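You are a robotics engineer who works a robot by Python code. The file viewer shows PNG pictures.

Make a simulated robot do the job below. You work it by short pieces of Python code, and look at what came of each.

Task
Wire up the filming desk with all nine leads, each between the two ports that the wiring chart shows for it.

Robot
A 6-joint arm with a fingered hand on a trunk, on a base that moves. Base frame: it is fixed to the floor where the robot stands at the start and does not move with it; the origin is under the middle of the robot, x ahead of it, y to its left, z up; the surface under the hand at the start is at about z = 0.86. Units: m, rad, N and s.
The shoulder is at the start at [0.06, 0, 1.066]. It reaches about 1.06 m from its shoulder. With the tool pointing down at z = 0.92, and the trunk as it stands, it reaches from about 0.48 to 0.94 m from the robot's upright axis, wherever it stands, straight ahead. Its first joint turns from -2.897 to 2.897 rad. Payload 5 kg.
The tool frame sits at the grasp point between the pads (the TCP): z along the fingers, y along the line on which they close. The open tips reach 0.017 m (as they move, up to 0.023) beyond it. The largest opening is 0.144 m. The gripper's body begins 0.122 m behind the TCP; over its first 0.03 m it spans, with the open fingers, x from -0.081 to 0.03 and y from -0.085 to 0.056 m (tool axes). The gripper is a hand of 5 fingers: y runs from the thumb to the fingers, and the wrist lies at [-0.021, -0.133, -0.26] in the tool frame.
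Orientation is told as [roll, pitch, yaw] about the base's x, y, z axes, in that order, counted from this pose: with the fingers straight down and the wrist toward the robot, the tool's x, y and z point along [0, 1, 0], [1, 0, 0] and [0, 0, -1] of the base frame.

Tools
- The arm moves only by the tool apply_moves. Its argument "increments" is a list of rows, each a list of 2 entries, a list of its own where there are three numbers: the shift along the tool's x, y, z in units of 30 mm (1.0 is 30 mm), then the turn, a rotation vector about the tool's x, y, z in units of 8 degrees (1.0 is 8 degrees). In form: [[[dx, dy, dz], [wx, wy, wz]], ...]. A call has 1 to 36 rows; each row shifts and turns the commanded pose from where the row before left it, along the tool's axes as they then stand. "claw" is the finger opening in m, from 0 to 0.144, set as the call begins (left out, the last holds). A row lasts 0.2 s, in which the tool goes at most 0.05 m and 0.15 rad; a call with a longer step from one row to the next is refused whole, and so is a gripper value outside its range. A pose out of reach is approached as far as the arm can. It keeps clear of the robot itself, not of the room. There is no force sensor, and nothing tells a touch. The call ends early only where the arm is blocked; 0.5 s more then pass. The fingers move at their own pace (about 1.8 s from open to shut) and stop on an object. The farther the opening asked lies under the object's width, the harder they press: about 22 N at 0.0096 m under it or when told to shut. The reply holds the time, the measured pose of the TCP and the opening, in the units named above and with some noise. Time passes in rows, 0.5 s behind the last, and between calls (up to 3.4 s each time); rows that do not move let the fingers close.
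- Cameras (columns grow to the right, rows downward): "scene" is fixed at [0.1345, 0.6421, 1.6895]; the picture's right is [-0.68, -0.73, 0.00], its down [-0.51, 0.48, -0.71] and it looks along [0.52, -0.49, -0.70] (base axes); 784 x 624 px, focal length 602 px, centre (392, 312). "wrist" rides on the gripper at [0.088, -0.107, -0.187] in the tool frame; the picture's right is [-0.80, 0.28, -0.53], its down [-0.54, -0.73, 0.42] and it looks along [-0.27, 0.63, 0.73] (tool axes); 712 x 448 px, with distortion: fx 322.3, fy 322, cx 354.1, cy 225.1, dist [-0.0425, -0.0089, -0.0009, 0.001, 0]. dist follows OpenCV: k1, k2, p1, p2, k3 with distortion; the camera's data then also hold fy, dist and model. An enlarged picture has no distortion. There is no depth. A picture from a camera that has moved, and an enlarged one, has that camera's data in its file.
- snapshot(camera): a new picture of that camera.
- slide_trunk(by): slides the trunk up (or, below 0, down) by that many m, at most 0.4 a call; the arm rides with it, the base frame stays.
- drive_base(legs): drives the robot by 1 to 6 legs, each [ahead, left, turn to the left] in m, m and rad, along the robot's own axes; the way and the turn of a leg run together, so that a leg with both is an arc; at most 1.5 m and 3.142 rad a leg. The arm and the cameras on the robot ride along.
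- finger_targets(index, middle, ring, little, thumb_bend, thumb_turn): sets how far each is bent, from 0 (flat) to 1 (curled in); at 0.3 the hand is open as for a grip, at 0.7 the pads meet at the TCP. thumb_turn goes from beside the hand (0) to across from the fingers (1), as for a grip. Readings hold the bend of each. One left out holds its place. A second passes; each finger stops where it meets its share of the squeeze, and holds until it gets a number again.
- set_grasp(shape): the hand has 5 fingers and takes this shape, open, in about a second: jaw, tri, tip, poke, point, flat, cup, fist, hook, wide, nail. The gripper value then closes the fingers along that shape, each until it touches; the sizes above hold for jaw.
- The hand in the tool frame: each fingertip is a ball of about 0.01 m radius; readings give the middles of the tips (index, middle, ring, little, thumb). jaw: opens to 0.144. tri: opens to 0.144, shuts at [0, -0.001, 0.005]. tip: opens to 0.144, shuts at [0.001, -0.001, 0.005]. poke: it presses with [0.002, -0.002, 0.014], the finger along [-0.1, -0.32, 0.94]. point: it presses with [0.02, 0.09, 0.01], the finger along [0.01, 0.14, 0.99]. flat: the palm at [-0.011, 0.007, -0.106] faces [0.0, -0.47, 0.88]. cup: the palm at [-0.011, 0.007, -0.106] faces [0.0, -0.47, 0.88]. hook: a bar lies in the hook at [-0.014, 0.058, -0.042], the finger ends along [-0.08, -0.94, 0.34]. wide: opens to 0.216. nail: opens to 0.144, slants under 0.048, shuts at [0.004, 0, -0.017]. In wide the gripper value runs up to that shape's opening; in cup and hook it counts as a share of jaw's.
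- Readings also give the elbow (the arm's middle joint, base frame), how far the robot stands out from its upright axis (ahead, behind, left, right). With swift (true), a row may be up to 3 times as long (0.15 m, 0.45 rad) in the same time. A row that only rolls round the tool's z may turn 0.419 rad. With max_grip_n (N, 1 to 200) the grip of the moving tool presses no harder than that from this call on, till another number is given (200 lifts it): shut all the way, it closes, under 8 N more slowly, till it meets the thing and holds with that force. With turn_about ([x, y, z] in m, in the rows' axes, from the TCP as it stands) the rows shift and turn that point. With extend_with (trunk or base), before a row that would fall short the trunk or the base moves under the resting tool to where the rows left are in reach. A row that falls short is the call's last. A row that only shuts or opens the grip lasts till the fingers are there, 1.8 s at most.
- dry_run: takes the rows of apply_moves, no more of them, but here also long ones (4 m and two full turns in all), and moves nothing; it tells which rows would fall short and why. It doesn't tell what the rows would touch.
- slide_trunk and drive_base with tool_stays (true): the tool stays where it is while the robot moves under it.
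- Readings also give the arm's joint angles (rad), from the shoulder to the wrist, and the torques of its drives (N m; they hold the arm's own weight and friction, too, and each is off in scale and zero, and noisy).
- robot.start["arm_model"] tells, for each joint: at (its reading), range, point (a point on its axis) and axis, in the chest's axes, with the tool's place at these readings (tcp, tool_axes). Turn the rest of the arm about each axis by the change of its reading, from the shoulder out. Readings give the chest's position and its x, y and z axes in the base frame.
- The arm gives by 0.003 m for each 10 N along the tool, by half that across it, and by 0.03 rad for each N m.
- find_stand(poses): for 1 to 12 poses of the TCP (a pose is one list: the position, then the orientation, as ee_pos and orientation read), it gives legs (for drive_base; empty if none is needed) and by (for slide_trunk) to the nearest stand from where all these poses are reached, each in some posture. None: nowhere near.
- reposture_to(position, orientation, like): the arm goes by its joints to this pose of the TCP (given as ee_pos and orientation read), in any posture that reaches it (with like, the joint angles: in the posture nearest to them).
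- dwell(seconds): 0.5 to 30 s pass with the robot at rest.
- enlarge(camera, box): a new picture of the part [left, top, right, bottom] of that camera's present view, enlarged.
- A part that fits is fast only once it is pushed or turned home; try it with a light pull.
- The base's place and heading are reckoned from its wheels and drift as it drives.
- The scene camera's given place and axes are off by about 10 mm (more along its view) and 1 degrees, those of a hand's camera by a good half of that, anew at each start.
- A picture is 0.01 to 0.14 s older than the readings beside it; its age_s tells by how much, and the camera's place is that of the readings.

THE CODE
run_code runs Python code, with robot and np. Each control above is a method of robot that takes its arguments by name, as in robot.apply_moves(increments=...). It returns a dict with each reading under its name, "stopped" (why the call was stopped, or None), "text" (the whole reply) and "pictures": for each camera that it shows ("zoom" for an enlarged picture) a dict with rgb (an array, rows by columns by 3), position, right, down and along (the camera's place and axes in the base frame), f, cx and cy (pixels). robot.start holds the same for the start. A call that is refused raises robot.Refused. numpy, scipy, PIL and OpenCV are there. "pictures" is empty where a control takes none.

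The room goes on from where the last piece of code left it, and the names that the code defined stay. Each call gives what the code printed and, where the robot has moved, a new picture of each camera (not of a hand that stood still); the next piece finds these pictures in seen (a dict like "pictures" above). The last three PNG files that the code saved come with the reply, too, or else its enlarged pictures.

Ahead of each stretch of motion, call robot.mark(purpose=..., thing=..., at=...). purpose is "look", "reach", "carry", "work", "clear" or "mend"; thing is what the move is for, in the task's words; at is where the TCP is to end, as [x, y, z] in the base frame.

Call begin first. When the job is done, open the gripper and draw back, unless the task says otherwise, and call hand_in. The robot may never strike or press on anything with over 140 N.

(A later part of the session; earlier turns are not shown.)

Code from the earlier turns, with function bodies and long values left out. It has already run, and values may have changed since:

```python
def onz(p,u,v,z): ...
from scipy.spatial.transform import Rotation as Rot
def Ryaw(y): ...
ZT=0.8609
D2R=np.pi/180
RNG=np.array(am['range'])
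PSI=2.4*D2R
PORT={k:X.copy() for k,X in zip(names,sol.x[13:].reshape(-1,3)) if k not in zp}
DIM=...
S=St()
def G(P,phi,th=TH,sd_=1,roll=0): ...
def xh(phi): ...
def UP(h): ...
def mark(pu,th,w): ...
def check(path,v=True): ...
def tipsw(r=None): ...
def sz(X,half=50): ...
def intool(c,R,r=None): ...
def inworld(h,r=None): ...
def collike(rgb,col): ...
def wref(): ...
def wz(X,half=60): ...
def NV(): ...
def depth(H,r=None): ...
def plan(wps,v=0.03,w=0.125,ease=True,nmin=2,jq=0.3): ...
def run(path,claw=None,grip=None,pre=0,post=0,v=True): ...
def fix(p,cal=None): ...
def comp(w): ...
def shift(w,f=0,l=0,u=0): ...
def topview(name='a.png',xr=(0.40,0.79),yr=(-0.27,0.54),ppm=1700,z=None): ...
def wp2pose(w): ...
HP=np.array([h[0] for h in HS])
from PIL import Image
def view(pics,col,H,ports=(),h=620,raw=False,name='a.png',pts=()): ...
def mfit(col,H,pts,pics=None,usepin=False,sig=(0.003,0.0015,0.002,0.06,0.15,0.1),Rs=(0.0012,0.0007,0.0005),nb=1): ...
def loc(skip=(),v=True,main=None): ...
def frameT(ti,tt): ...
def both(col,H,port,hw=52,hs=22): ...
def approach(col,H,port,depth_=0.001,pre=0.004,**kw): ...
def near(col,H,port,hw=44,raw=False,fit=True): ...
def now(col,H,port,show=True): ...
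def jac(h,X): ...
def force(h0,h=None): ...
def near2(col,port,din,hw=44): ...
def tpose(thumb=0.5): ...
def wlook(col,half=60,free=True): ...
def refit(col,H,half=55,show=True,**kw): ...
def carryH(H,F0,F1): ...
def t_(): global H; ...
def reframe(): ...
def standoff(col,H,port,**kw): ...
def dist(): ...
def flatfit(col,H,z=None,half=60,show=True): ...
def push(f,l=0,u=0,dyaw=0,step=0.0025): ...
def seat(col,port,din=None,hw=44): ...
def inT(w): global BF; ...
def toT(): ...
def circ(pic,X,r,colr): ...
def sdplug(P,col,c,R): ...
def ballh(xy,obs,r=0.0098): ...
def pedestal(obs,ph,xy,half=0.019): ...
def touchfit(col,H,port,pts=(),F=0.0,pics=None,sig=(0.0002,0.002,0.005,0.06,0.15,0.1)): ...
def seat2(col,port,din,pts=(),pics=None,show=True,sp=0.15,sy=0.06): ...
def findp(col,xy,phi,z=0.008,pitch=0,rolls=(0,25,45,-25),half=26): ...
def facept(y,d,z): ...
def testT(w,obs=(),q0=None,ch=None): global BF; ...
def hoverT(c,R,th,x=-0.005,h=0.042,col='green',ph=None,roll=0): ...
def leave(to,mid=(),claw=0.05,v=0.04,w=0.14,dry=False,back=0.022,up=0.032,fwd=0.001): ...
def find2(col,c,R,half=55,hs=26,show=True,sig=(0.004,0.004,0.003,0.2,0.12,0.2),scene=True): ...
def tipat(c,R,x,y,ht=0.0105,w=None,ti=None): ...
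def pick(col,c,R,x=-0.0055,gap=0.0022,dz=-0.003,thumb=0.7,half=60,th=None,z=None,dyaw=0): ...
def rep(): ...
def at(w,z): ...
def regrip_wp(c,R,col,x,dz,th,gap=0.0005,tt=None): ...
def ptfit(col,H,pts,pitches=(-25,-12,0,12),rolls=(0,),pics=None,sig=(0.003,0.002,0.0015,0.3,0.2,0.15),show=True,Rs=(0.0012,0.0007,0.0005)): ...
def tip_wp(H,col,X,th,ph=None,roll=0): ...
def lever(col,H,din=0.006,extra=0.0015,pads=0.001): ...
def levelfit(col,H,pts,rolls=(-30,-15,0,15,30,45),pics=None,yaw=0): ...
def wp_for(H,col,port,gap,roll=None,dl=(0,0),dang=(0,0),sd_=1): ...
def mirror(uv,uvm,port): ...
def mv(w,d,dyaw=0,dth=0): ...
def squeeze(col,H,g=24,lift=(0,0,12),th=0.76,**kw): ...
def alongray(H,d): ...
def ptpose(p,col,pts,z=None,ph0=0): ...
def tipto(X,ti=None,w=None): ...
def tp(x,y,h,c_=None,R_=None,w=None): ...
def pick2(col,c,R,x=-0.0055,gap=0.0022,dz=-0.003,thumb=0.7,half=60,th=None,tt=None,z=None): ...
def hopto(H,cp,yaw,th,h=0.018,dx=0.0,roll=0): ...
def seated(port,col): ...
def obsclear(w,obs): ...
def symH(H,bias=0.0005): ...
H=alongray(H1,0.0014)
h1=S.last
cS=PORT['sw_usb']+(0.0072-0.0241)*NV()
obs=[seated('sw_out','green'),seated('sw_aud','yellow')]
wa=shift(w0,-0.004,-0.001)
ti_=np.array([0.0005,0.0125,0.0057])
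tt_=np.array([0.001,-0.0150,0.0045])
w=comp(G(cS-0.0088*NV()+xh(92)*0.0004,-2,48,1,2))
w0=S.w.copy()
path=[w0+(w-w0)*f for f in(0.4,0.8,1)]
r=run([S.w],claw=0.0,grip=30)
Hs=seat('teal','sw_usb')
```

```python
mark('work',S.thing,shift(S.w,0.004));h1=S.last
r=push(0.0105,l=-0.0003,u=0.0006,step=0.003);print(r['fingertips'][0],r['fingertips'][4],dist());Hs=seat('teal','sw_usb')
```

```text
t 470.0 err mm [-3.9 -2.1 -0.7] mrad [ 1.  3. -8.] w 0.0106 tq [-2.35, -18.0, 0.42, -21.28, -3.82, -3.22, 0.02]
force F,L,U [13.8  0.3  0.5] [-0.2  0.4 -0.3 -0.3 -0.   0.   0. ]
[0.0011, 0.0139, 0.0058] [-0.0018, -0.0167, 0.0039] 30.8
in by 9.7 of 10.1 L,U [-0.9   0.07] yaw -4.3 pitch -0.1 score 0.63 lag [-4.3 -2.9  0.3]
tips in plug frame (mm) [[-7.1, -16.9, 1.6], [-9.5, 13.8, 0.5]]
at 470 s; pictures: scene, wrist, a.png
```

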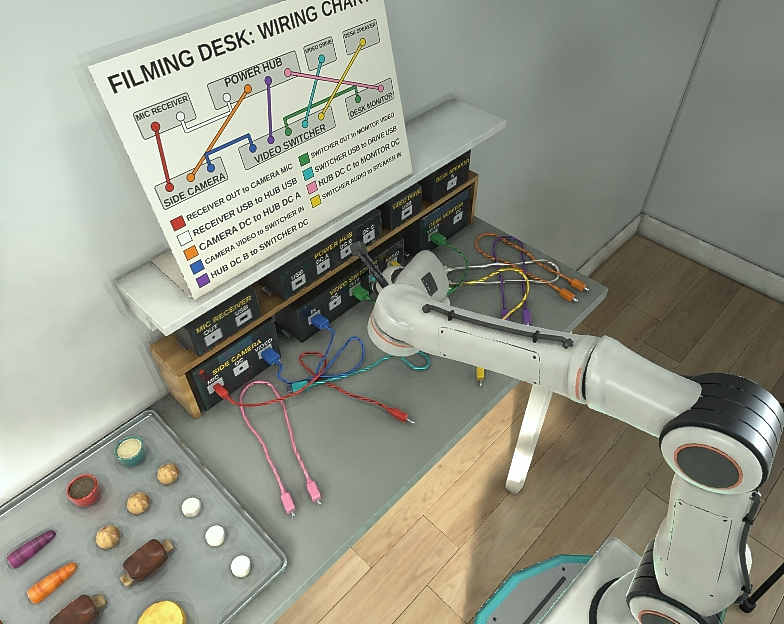

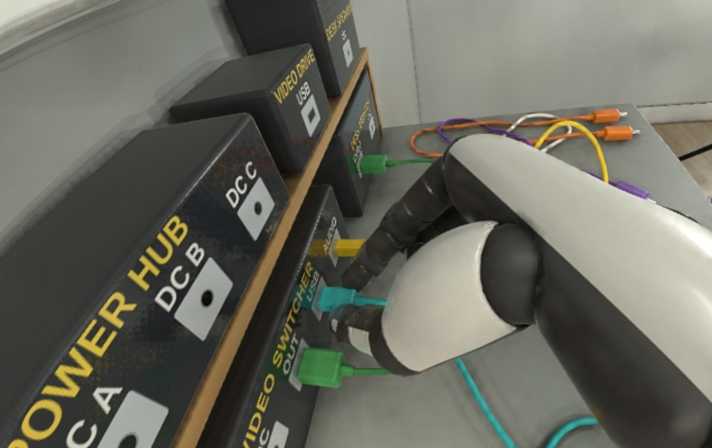

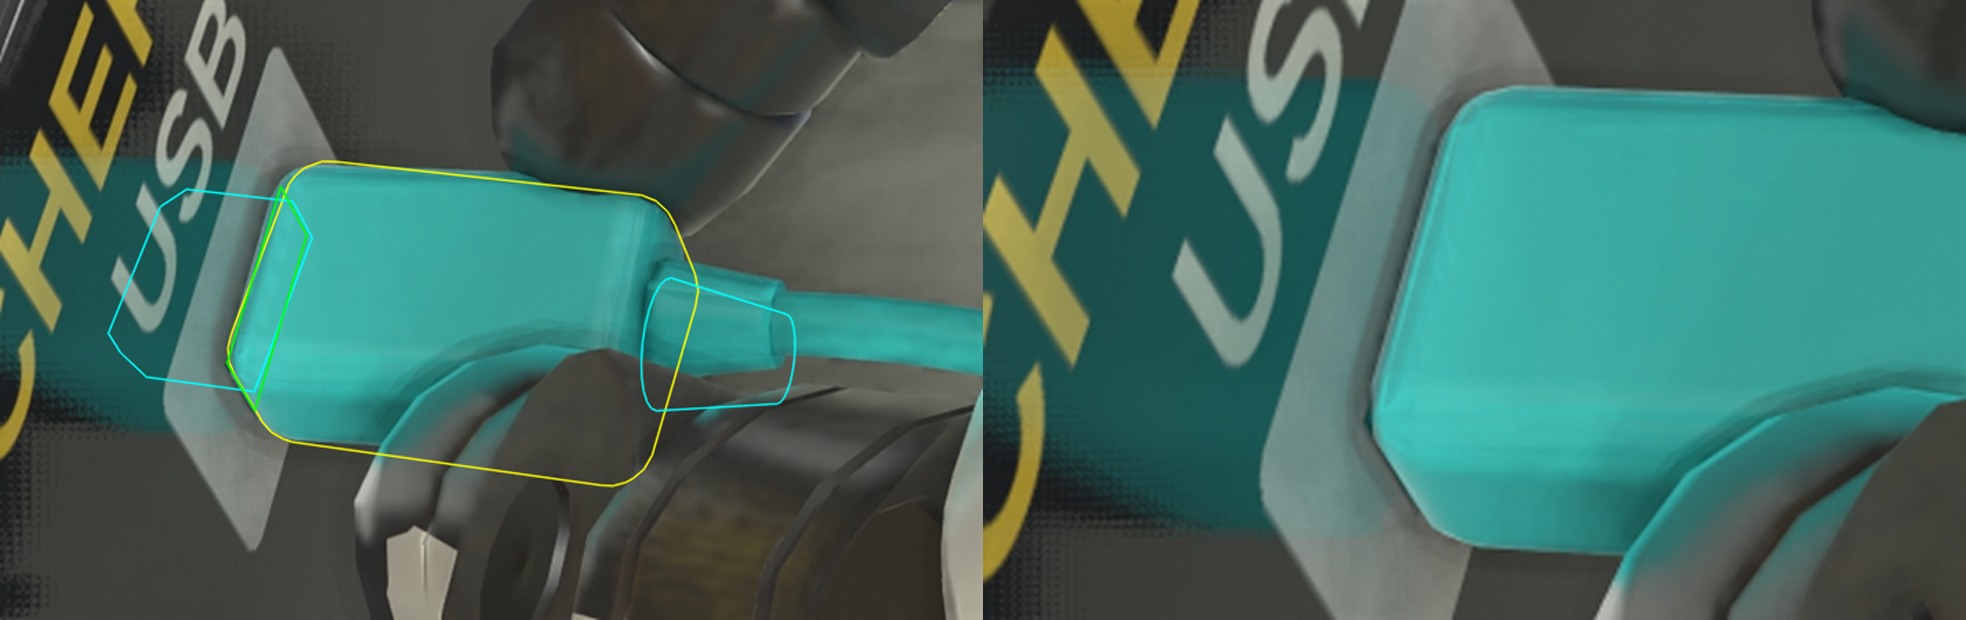

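```python
r=push(0.0015);r=push(-0.0115,step=0.006);print(r['fingertips'][0],r['fingertips'][4],dist());Hs=seat('teal','sw_usb');topview('b.png')
```

```text
t 470.5 err mm [-4.1 -2.9  1.2] mrad [ 2.  2. -6.] w 0.0102 tq [-0.51, -18.04, 0.44, -21.66, -4.04, -3.53, 0.0]
force F,L,U [17.1 -1.8 -0. ] [ 0.5 -0.3 -0.3 -0.3  0.1 -0.  -0.1]
t 471.1 err mm [ 3.4 -3.  -1.9] mrad [-2. -2.  4.] w 0.0102 tq [-0.5, -20.88, 0.78, -16.79, -2.58, -0.1, -0.37]
force F,L,U [-4.3  0.3  0.7] [ 0.2 -0.3  0.1  0.1  0.1 -0.   0.1]
[0.0016, 0.0145, 0.0059] [-0.0004, -0.0179, 0.0037] 32.5
in by 10.0 of 10.1 L,U [-0.61 -0.02] yaw -3.2 pitch -0.1 score 0.60 lag [ 4.7 -2.9 -0.2]
tips in plug frame (mm) [[-8.2, -17.2, 1.5], [-9.8, 15.3, 1.2]]
at 471 s; pictures: scene, wrist, a.png, b.png
```

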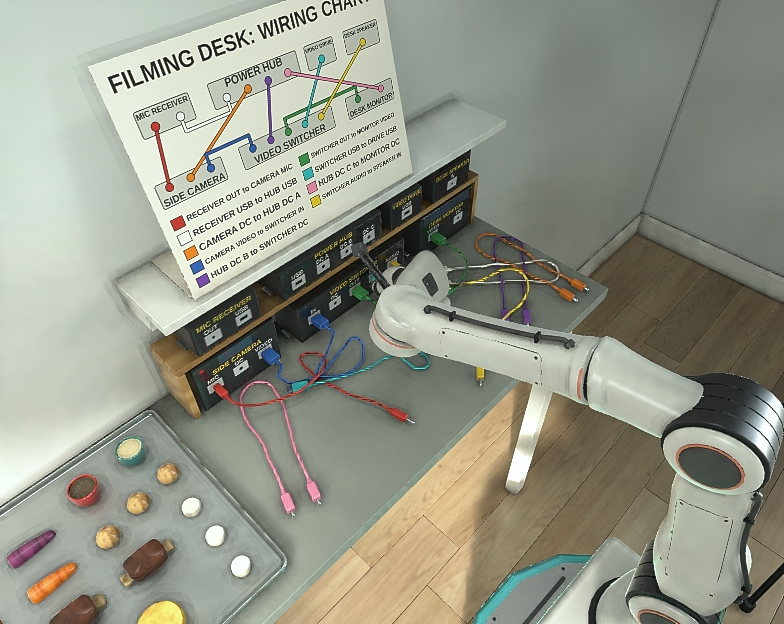

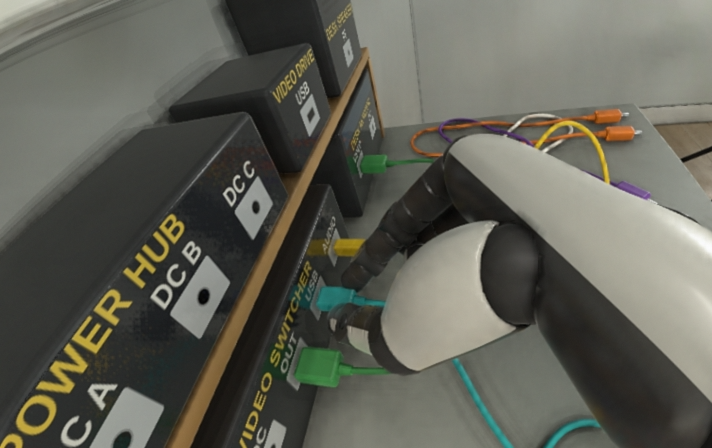

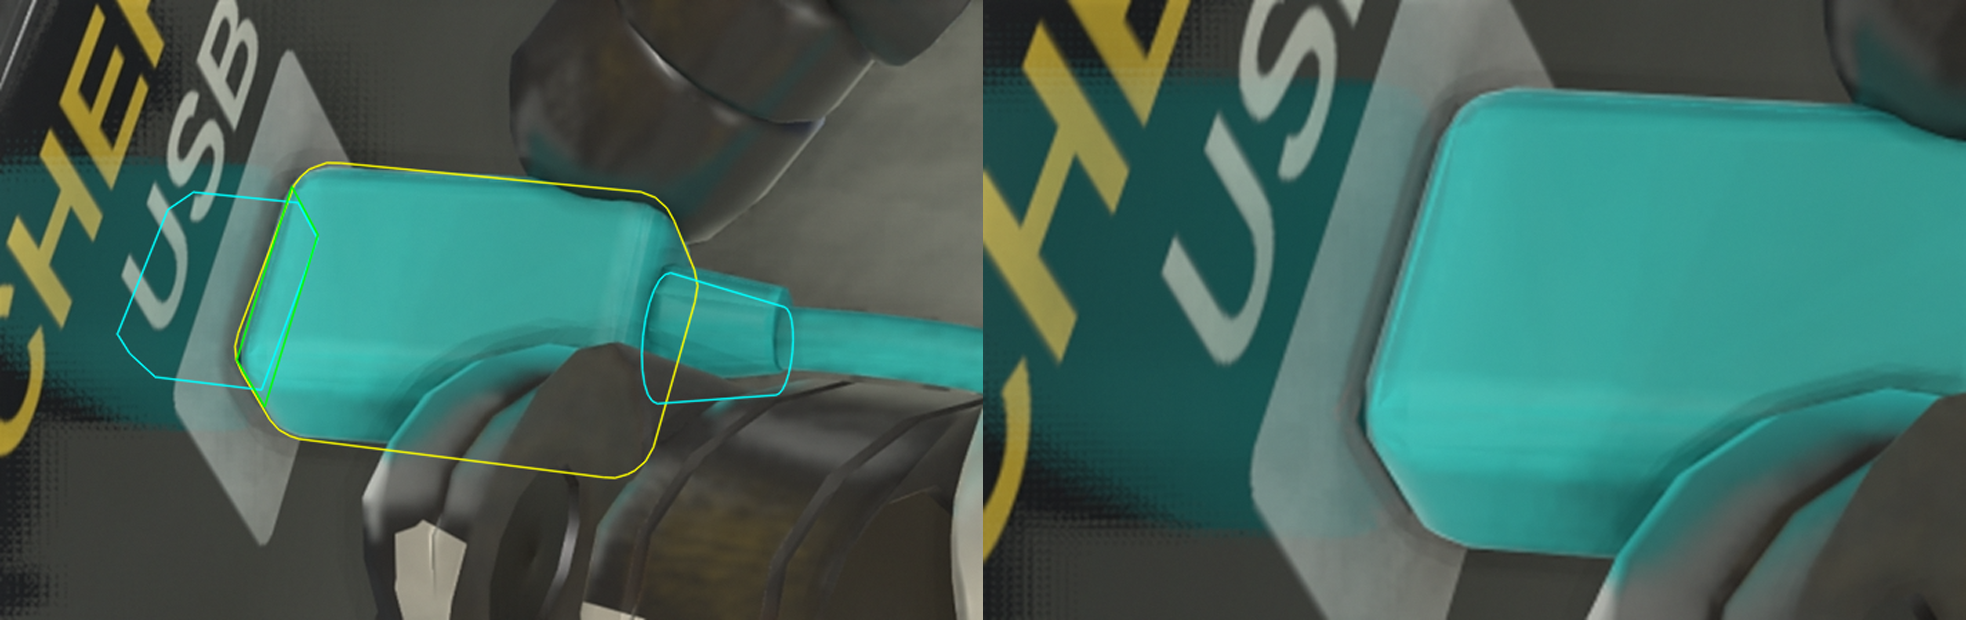

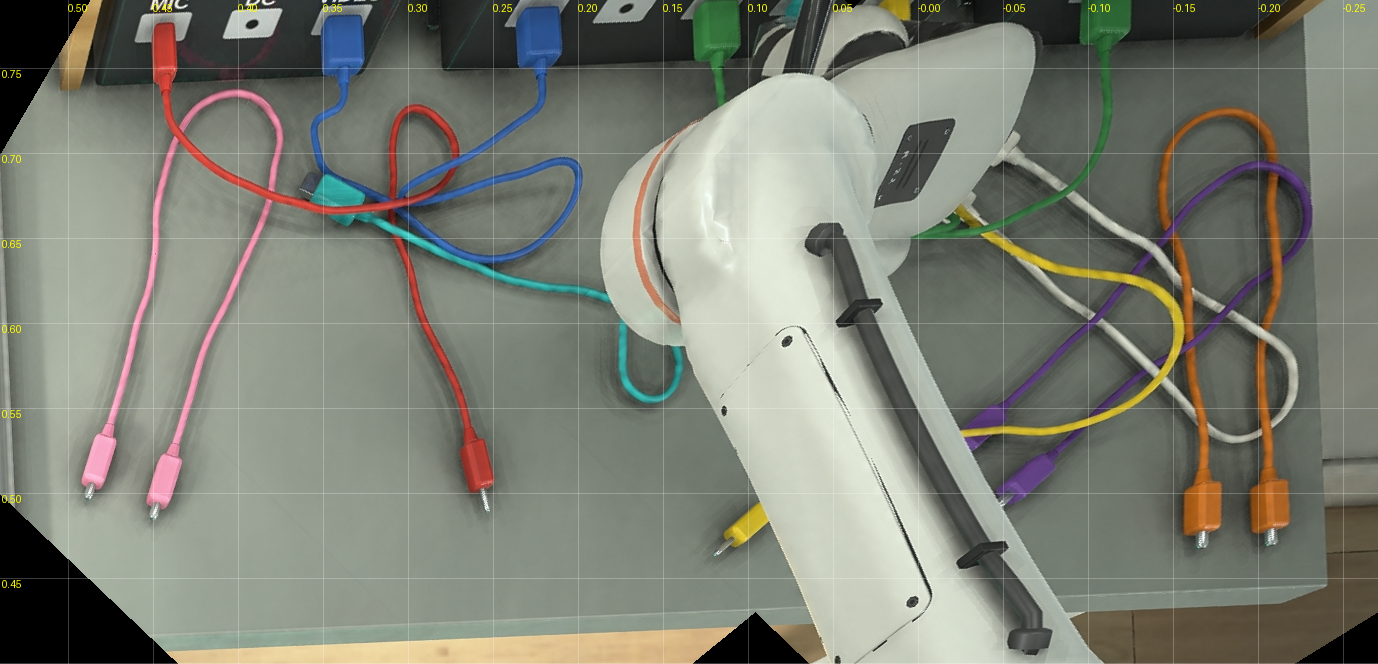

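```python
DIM['usb']=(0.028,0.0166,0.012,0.003)
def cordfit(col,X,r=0.018,pic=None,half=30,z=0.002):
    "point and heading of a cord on the desk near X"
    pz=pic or sz(np.r_[X[:2],ZT+z],half);q=fix(pz);lk=collike(pz['rgb'],col);vv,uu=np.nonzero(lk>0.6)
    Pw=np.array([onz(q,u+.5,v+.5,ZT+z) for u,v in zip(uu[::15],vv[::15])]);Pw=Pw[np.linalg.norm(Pw[:,:2]-X[:2],axis=1)<r];m=Pw.mean(0);d=np.linalg.svd(Pw-m,full_matrices=False)[2][0]
    d=d*np.sign(d@[0.7,0.7,0]);P=m+d*((np.r_[X[:2],m[2]]-m)@d);ph=np.degrees(np.arctan2(d[1],d[0]));print(col,'cord',P,round(ph,1),len(Pw),'sd %.1f'%(1000*np.std((Pw-m)@xh(ph+90))));return P,ph
Pc,phc=cordfit('teal',np.array([0.621,0.212]));Image.fromarray(sz(np.array([0.64,0.27,ZT]),70)['rgb']).save('a.png')
q=np.array(S.last['joint angles']);ch=np.array(S.last['chest position'])
for th in(10,20,30): check([G([0.62,0.21,ZT+0.06],40,th,1,0),G([0.62,0.21,ZT+0.009],80,th,1,0),G([0.62,0.21,ZT+0.009],80,th,1,0),G([0.5,0.14,ZT+0.009],55,th,1,0)])
```

```text
teal cord [0.6233 0.2117 0.8632] 83.5 472 sd 1.4
rows 4 clear rack/shelf/chart/table [0.077 0.086 0.106 0.015] [(1, 9), (0, 4), (0, 4), (1, 2)] lim 0.40 q6 0.80 dq 1.32 err 0.0000 [-0.07 -0.49  2.17 -0.66  0.98  0.63]
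rows 4 clear rack/shelf/chart/table [0.079 0.099 0.118 0.015] [(1, 9), (0, 4), (0, 4), (1, 2)] lim 0.31 q6 0.75 dq 1.31 err 0.0000 [ 0.06 -0.56  2.25 -0.37  0.81  0.53]
rows 4 clear rack/shelf/chart/table [0.08  0.113 0.132 0.014] [(1, 9), (0, 4), (0, 4), (1, 5)] lim 0.22 q6 0.68 dq 1.73 err 0.0000 [ 0.2  -0.62  2.34  0.03  0.68  0.29]
at 471 s; pictures: a.png
```

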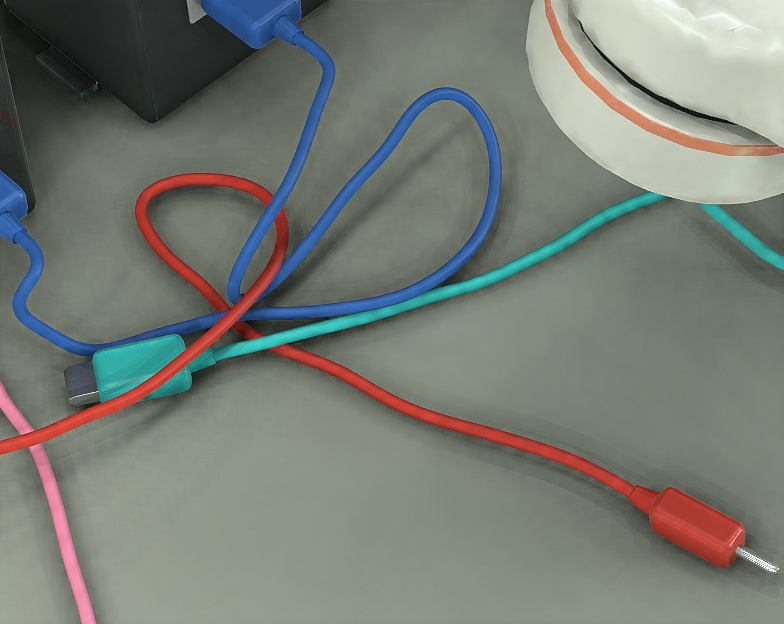

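```python
w=G(np.r_[Pc[:2],ZT+0.0085],80,20,1,0);w=mv(w,[-2,2.5,0])
path=leave(at(w,0.03),[G([0.66,0.14,ZT+0.09],25,35,1,0),G([0.625,0.20,ZT+0.06],68,22,1,0)],dry=True,fwd=0.003,back=0.024,up=0.026)
mark('clear',S.thing,path[3]);r=run(path,claw=0.024,grip=14);print(r['fingertips'][0],r['fingertips'][4])
pw_=wz(Pc,70);P2,ph2=cordfit('teal',Pc,pic=pw_);print(((tipsw()[[0,4]]-P2)@Ryaw(ph2*D2R)*1000).round(1));Image.fromarray(pw_['rgb']).save('a.png')
```

```text
rows 14 clear rack/shelf/chart/table [0.026 0.063 0.072 0.036] [(0, 1), (0, 18), (0, 18), (13, 2)] lim 0.69 q6 0.80 dq 0.23 err 0.0000 [ 0.04 -0.15  1.87  0.09  0.8  -0.13]
t 474.8 err mm [ 1.4 -0.5 -1.7] mrad [-3. -1.  2.] w 0.0237 tq [-0.1, -15.64, 1.06, -19.11, 0.64, -1.53, -0.23]
[0.0015, 0.0223, 0.0062] [0.0005, -0.0232, 0.0036]
teal cord [0.6207 0.2121 0.8632] 81.4 103 sd 1.2
[[  2.5 -25.3  26.6]
 [  1.6  20.3  26.5]]
at 475 s; pictures: scene, wrist, a.png
```

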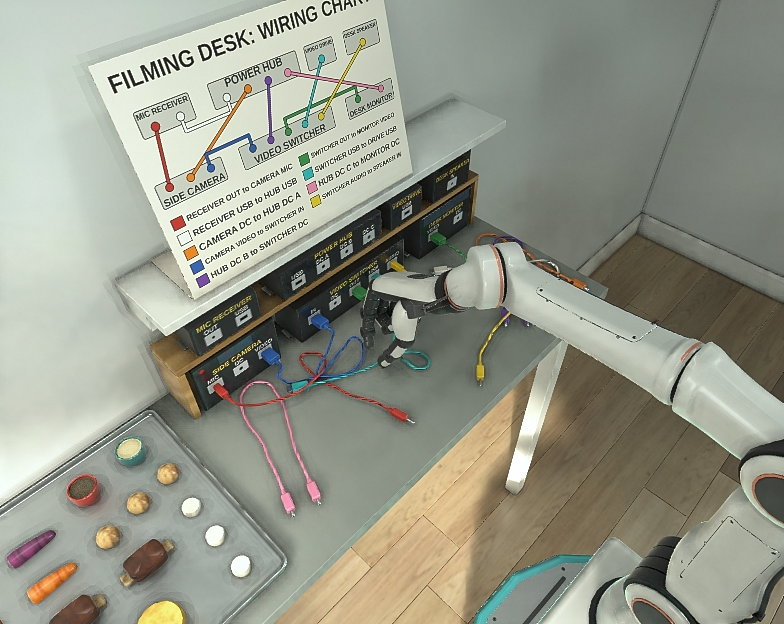

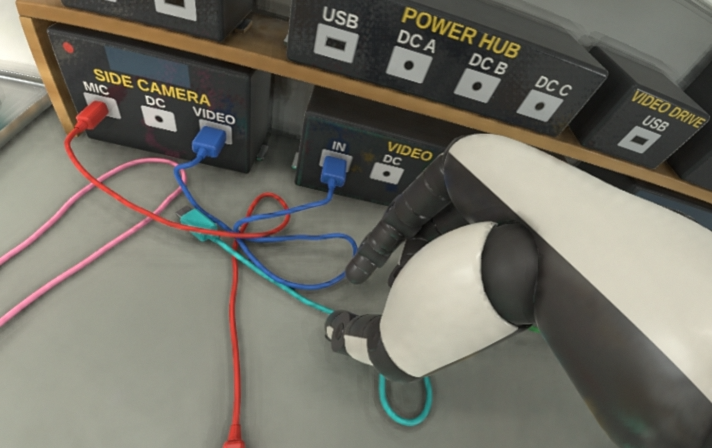

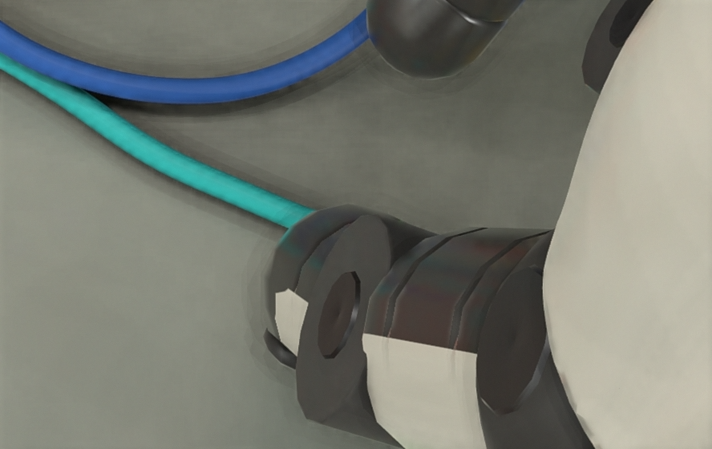

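```python
w=comp(G(np.r_[(P2-0.002*xh(81))[:2],ZT+0.0085],80,20,1,0));w[2]=ZT+0.009;mark('reach',S.thing,w);w0=S.w.copy()
path=[at(w,0.026),at(w,0.02),at(w,0.014),at(w,0.0105),w];S.h0=S.last
r=run(path,claw=0.010);rep();r=run([S.w],claw=0.0,grip=14);rep();view([wz(P2,70),sz(P2,34)],'teal',H,raw=True)
```

```text
t 476.3 err mm [ 2.4 -1.3  4.6] mrad [-6. -3.  2.] w 0.0089 tq [-0.93, -9.24, 0.63, -14.26, -0.15, -1.07, -0.49]
476.3 [0.0012, 0.0151, 0.0062] [0.0005, -0.0151, 0.0037] [0.66, 0.93, 0.95, 0.96, 0.68, 1.0] F [  3.1   0.8 -10.6] h [13.5 14.1] dist 30.3 0.0089
t 477.2 err mm [ 2.5 -1.8  2.8] mrad [-5. -3.  4.] w 0.0001 tq [0.06, -11.02, 0.95, -15.12, -0.05, -1.73, -0.43]
477.2 [0.0015, 0.0069, 0.0049] [0.0005, -0.0087, 0.0037] [0.7, 0.95, 0.96, 0.98, 0.7, 1.0] F [ 4.4 -0.4 -8.6] h [12.6 12.6] dist 15.7 0.0001
at 477 s; pictures: scene, wrist, a.png
```

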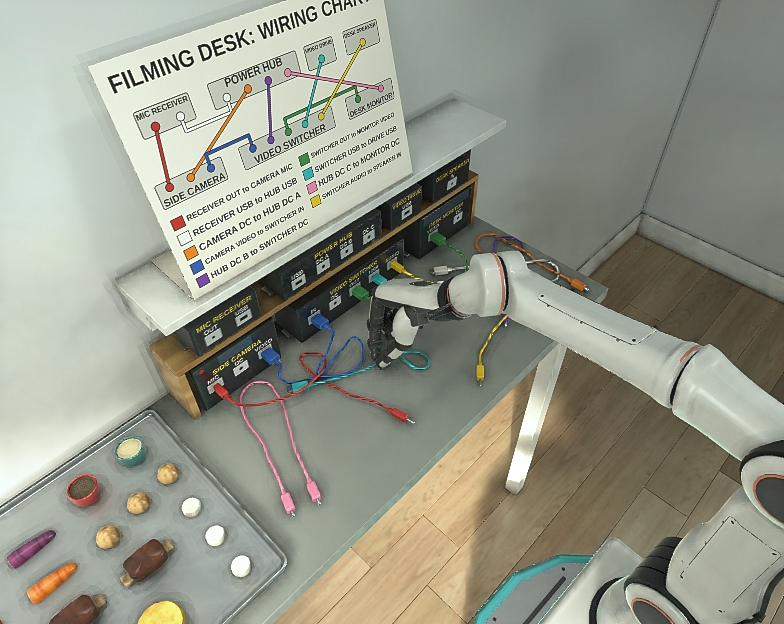

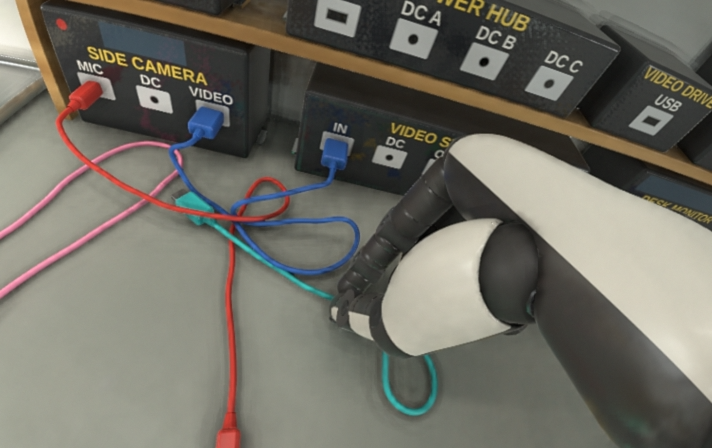

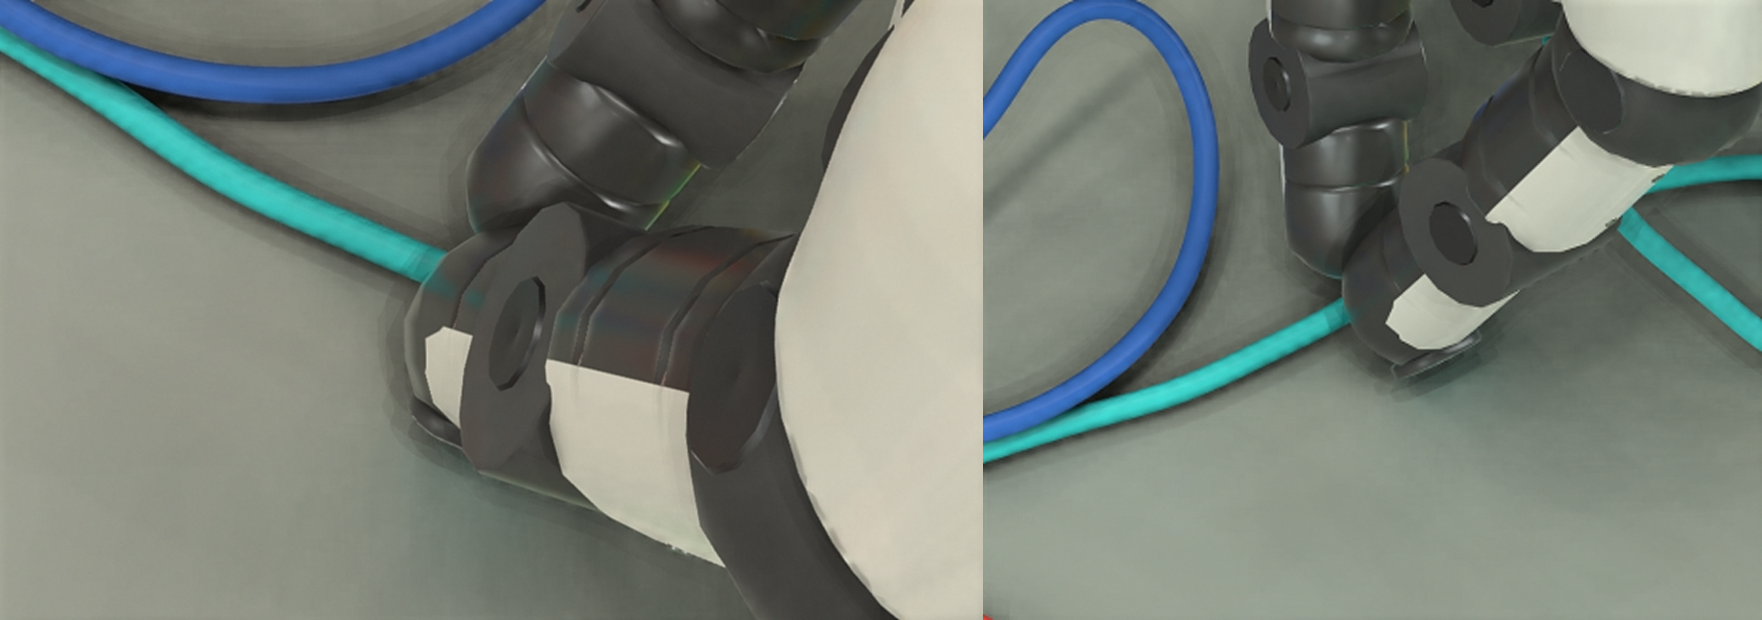

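```python
w0=at(S.w,0.0115);w1=G([0.535,0.185,ZT+0.0115],50,20,1,0);mark('work',S.thing,w1)
path=plan([w0,w1],v=0.02);check(path);r=run(path);rep();topview('b.png',xr=(0.42,0.79),yr=(0.0,0.5),ppm=2000)
```

```text
rows 7 clear rack/shelf/chart/table [0.087 0.124 0.145 0.017] [(0, 9), (0, 4), (0, 4), (0, 2)] lim 0.40 q6 0.72 dq 0.23 err 0.0000 [-0.15 -0.44  2.16 -0.68  0.88  0.95]
t 479.0 err mm [ 1.5 -2.4  0.2] mrad [  1. -10.  -2.] w 0.0001 tq [0.71, -5.8, 0.62, -16.53, -1.16, -0.97, -0.52]
479.0 [0.0022, 0.0074, 0.0053] [0.0019, -0.0081, 0.004] [0.7, 1.0, 1.0, 1.0, 0.7, 1.0] F [  9.   -7.7 -11.7] h [12.5 12.7] dist 15.6 0.0001
at 479 s; pictures: scene, wrist, b.png
```

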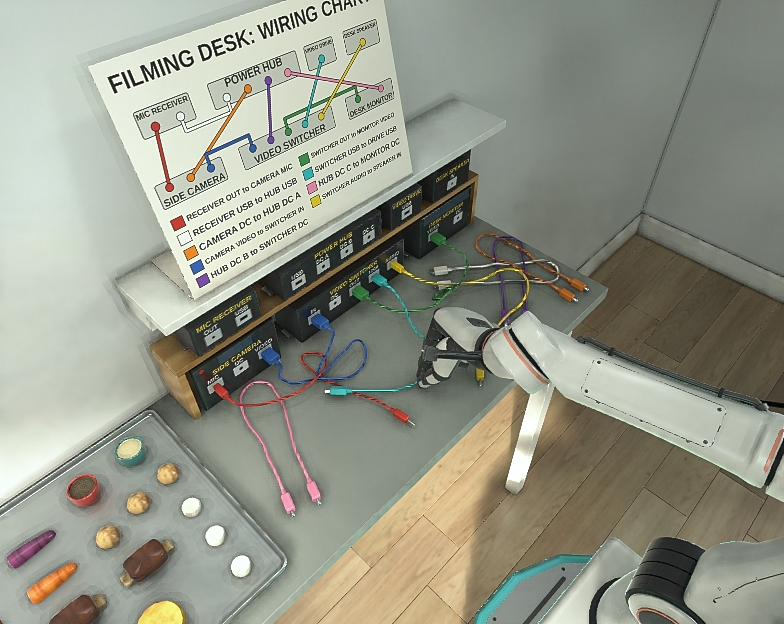

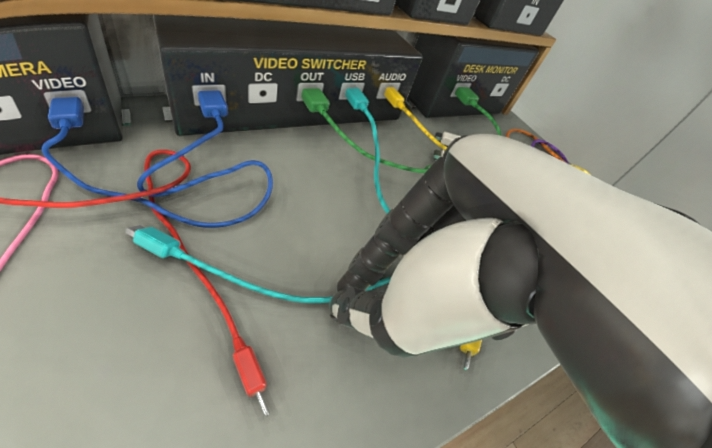

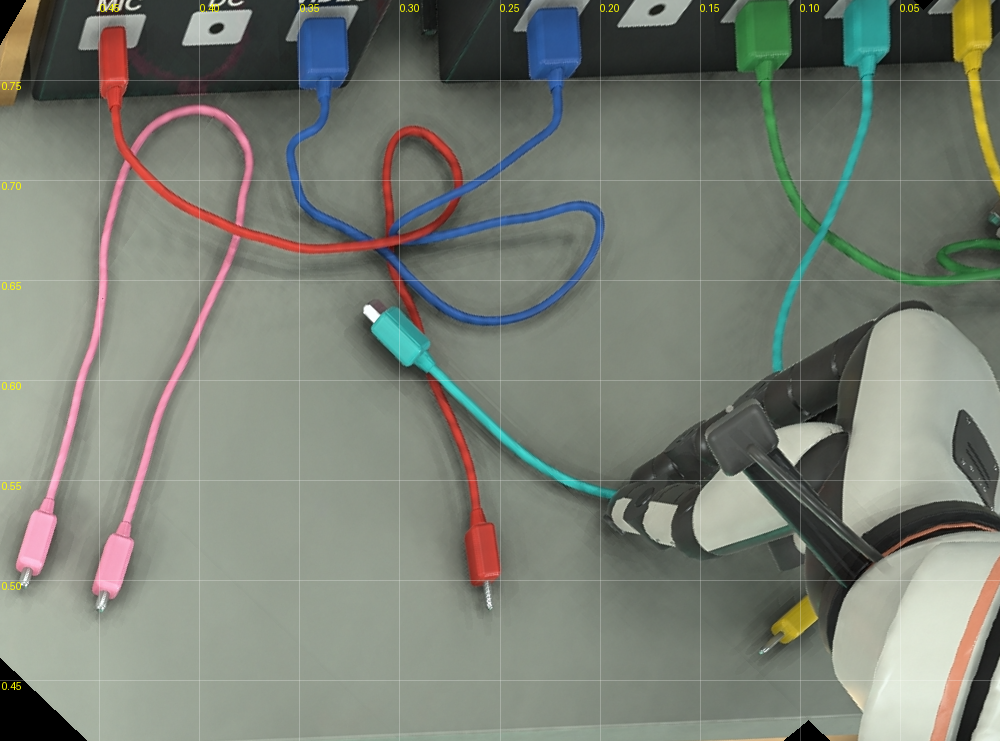

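```python
X=np.array([0.62,0.298,ZT+0.007]);view([wz(X,42),sz(X,24)],'teal',H,raw=True)
```

```text
at 479 s; pictures: a.png
```

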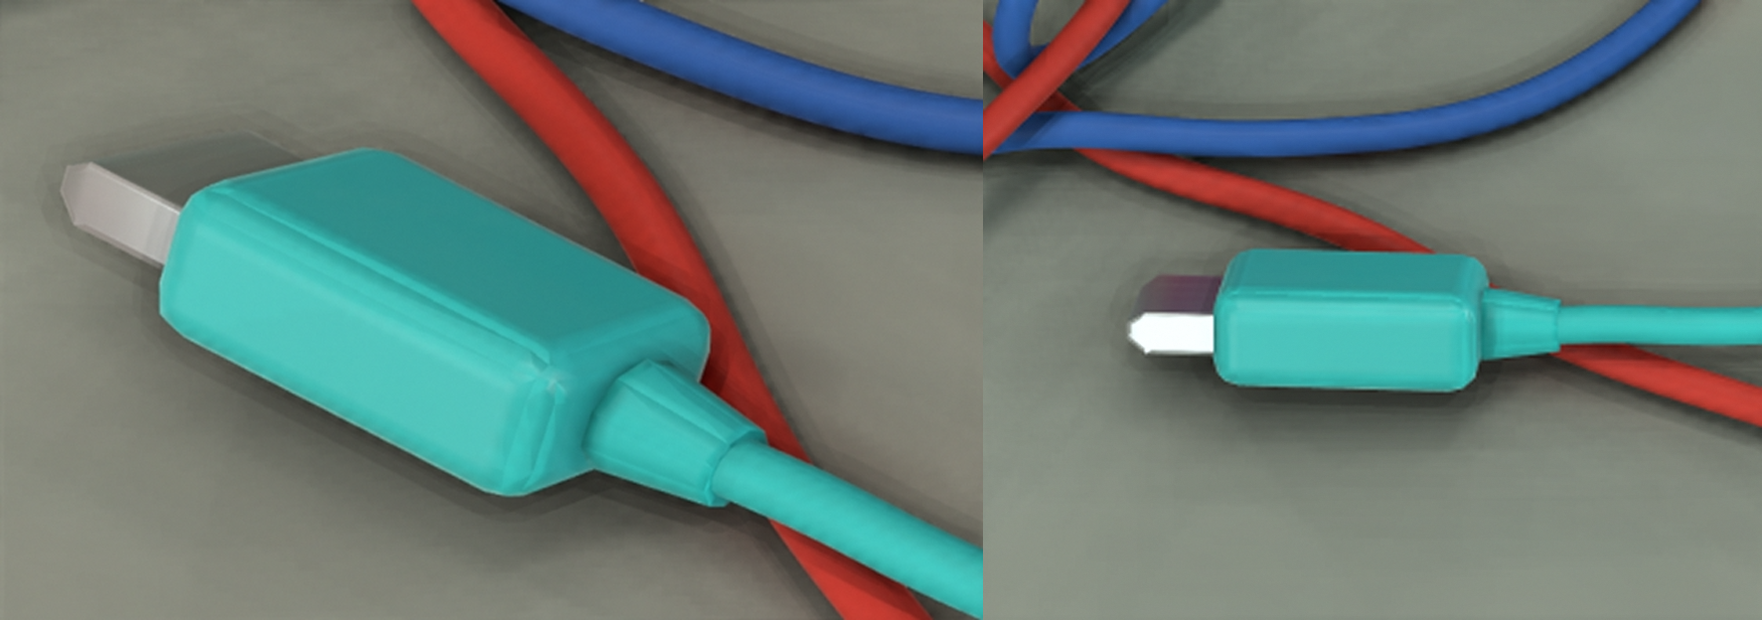

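```python
w1=G([0.535,0.105,ZT+0.0118],55,20,1,0);mark('work',S.thing,w1)
path=plan([w1],v=0.02);check(path);r=run(path);rep();topview('b.png',xr=(0.42,0.79),yr=(0.0,0.5),ppm=2000)
```

```text
rows 6 clear rack/shelf/chart/table [0.182 0.19  0.206 0.017] [(0, 3), (5, 4), (5, 4), (0, 2)] lim 0.39 q6 0.76 dq 0.14 err 0.0000 [ 0.17 -0.43  2.16 -0.23  0.76  0.37]
t 480.4 err mm [ 2.1 20.7  0.8] mrad [  3.  -5. -20.] w 0.0001 tq [-0.25, -5.7, 0.76, -16.95, -1.16, -1.59, -0.41]
t: 480.4
ee_pos: [0.5365, 0.1231, 0.8784]
orientation: [0.354, -0.05, -0.629]
gripper_width: 0.0001
shape: tip
bend: [0.7, 1.0, 1.0, 1.0, 0.7, 1.0]
fingertips: [[0.0032, 0.0068, 0.0061], [-0.012, -0.003, -0.0826], [-0.0359, -0.0052, -0.0926], [-0.052, -0.008, -0.1011], [0.0019, -0.0086, 0.0034]]
joint angles: [0.096, -0.445, 0.0, 2.169, -0.339, 0.761, 0.524]
joint torques: [-0.25, -5.7, 0.76, -16.95, -1.16, -1.59, -0.41]
elbow: [-0.0535, 0.1591, 1.1303]
out of reach, approached as far as the arm can: row 5 (row 5: the arm would meet the robot's body; short by 0.013 m and 0.017 rad)
joints allow a turn about the tool's z of: [3.665, 0.0]
trunk travel left (down, up): [-0.205, 0.385]
robot x, y, heading: [-0.0017, 0.1458, -0.003]
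stands out: [0.568, 0.319, 0.319, 0.319]
chest position: [0.0004, 0.1478, 0.7956]
chest axes: [[1.0, -0.0021, 0.0001], [0.0021, 1.0, -0.0005], [-0.0001, 0.0005, 1.0]]
Traceback (most recent call last):
  File "code310", line 2, in <module>
    path=plan([w1],v=0.02);check(path);r=run(path);rep();topview('b.png',xr=(0.42,0.79),yr=(0.0,0.5),ppm=2000)
                                         ~~~^^^^^^
  File "code42", line 30, in run
    print(r['text']);resync();raise RuntimeError('move fell short')
                              ^^^^^^^^^^^^^^^^^^^^^^^^^^^^^^^^^^^^^
RuntimeError: move fell short
at 481 s; pictures: scene, wrist
```

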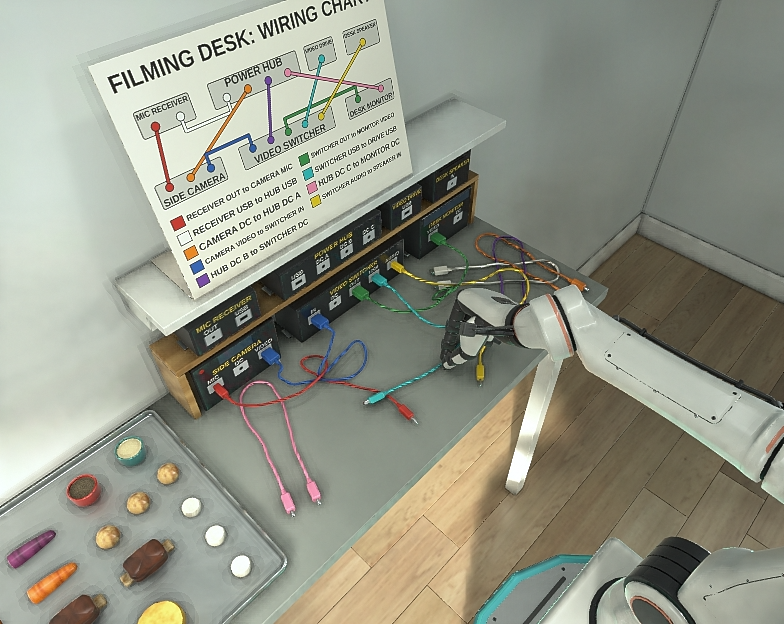

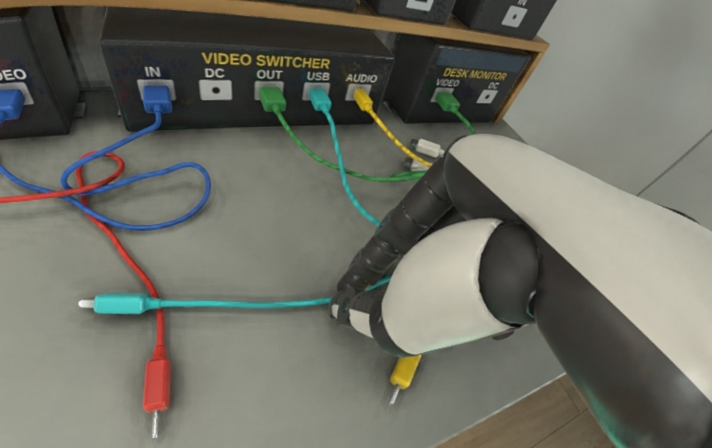

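```python
topview('b.png',xr=(0.42,0.79),yr=(0.0,0.5),ppm=2000);X=onz(fix(wref()),118,303,ZT+0.008);print(X);view([wz(X,52),sz(X,24)],'teal',H,raw=True)
```

```text
[0.5672 0.2722 0.8692]
at 481 s; pictures: b.png, a.png
```

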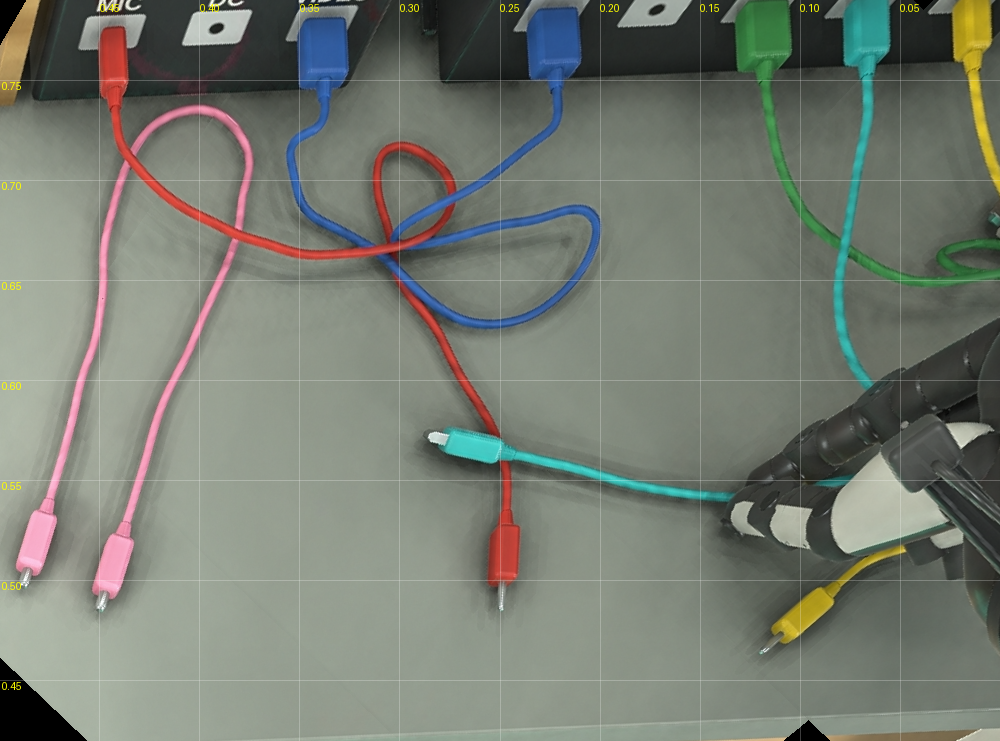

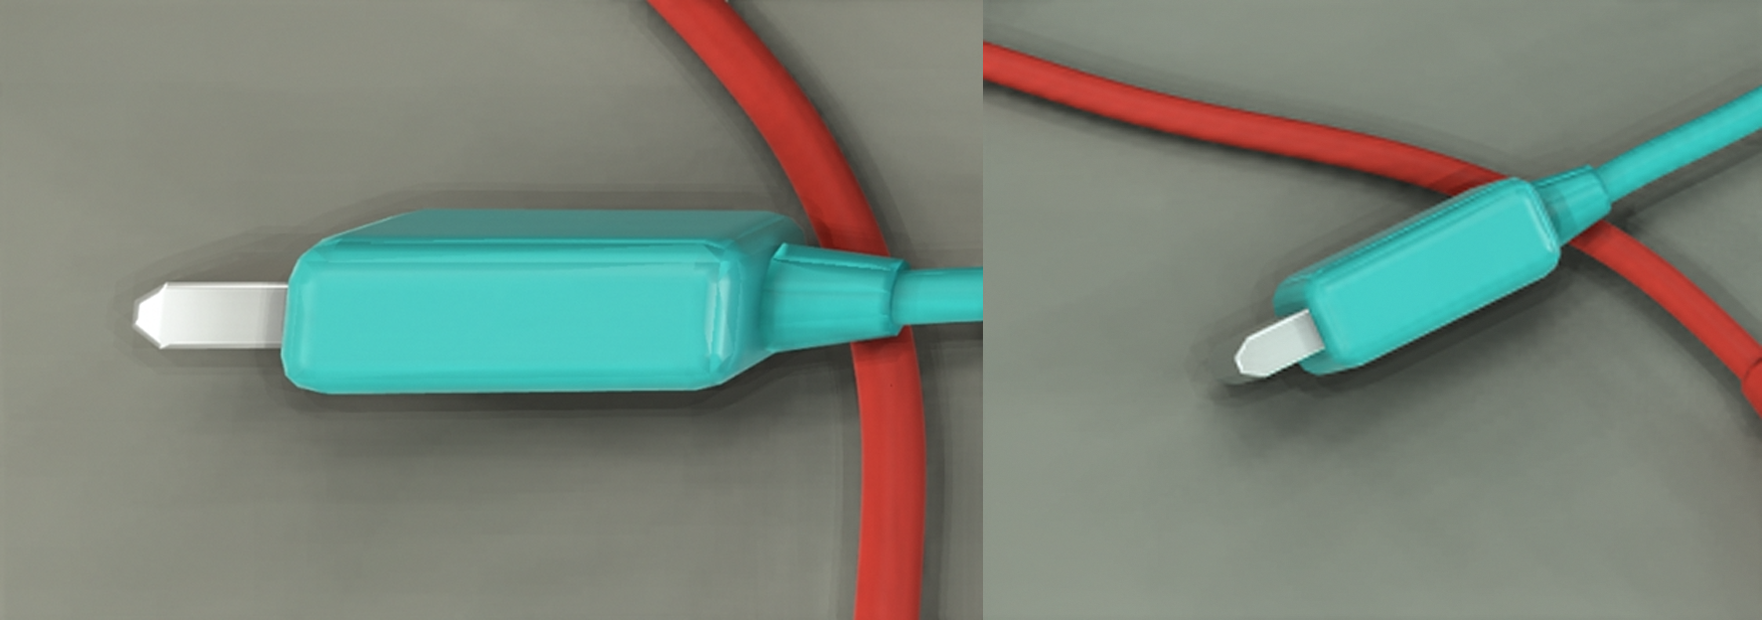

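```python
pics=S.pics
pts=[((-22,0,0),(900,297)),((22.6,6,2.25),(165,284)),((22.6,6,-2.25),(163,347)),((-22,0,0),(1602,186)),((22.6,6,2.25),(1252,336)),((22.6,6,-2.25),(1267,375))]
R_=Rot.from_euler('ZYX',[78*D2R,0,60*D2R]).as_matrix();Ht=mfit('teal',intool(np.array([0.567,0.266,ZT+0.009]),R_),pts,sig=(0.005,0.005,0.003,0.4,0.2,0.2),usepin=True);cT1,RT1=inworld(Ht);print(cT1,cT1[2]-ZT);view(pics,'teal',Ht)
ch=np.array(S.last['chest position']);P=PORT['drv_usb']-0.021*NV()
for ro in(90,-90):
  for th in(35,45,55):
    w=G(P,PSI/D2R,th,1,ro);path=[G([0.6,0.1,1.0],40,25,1,0)+(w-G([0.6,0.1,1.0],40,25,1,0))*f for f in np.linspace(0,1,12)];print(ro,th,end=' ');check(path)
print(RNG)
```

```text
fit d [-0.1  4.4 -1.2] [-2.9 -0.6  2.5] +- [0.1 0.2 0. ] [0.6 0.2 0.5] n [133, 63, 116, 40] rms 0.56
ypr [78.8 -2.4 57.1] tilt 17.5 res px [[18.1, 1.3], [-2.7, -0.5], [-7.6, 2.9], [3.5, -1.3], [-7.4, -0.1], [-3.6, 0.9]]
tips in plug frame (mm) [[-144.2, 0.5, 11.8], [-139.6, 9.6, -0.1]]
[0.5639 0.2666 0.8734] 0.012202430094965577
90 35 rows 12 clear rack/shelf/chart/table [0.009 0.01  0.044 0.088] [(11, 1), (11, 18), (9, 6), (11, 9)] lim 0.82 q6 1.07 dq 0.42 err 0.0000 [0.59 0.55 0.93 0.22 2.   0.95]
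90 45 rows 12 clear rack/shelf/chart/table [0.009 0.029 0.05  0.088] [(11, 1), (11, 6), (10, 6), (11, 9)] lim 0.82 q6 1.07 dq 0.42 err 0.0000 [0.58 0.39 1.17 0.34 1.73 1.14]
90 55 rows 12 clear rack/shelf/chart/table [0.009 0.034 0.056 0.088] [(11, 1), (11, 6), (11, 6), (11, 9)] lim 0.82 q6 1.07 dq 0.42 err 0.0000 [0.55 0.25 1.36 0.42 1.49 1.34]
-90 35 rows 12 clear rack/shelf/chart/table [ 0.009  0.037  0.059 -0.052] [(11, 1), (10, 3), (10, 3), (11, 40)] lim -0.27 q6 0.91 dq 0.42 err 0.0000 [-0.1   0.39  1.9  -3.13  2.07  1.73]
-90 45 rows 12 clear rack/shelf/chart/table [ 0.009  0.039  0.061 -0.052] [(11, 1), (11, 9), (11, 9), (11, 40)] lim -0.36 q6 0.86 dq 0.42 err 0.0000 [-0.03  0.32  2.01 -3.22  1.96  1.95]
-90 55 rows 12 clear rack/shelf/chart/table [ 0.009  0.04   0.062 -0.05 ] [(11, 1), (11, 9), (11, 9), (11, 40)] lim -0.49 q6 0.80 dq 0.42 err 0.0000 [ 0.05  0.26  2.09 -3.36  1.87  2.17]
[[-2.8623  2.8623]
 [-1.4661  2.0595]
 [ 0.      0.    ]
 [ 0.0349  2.5656]
 [-2.8623  2.8623]
 [-2.8623  2.8623]
 [-3.002   3.002 ]]
at 481 s; pictures: a.png
```

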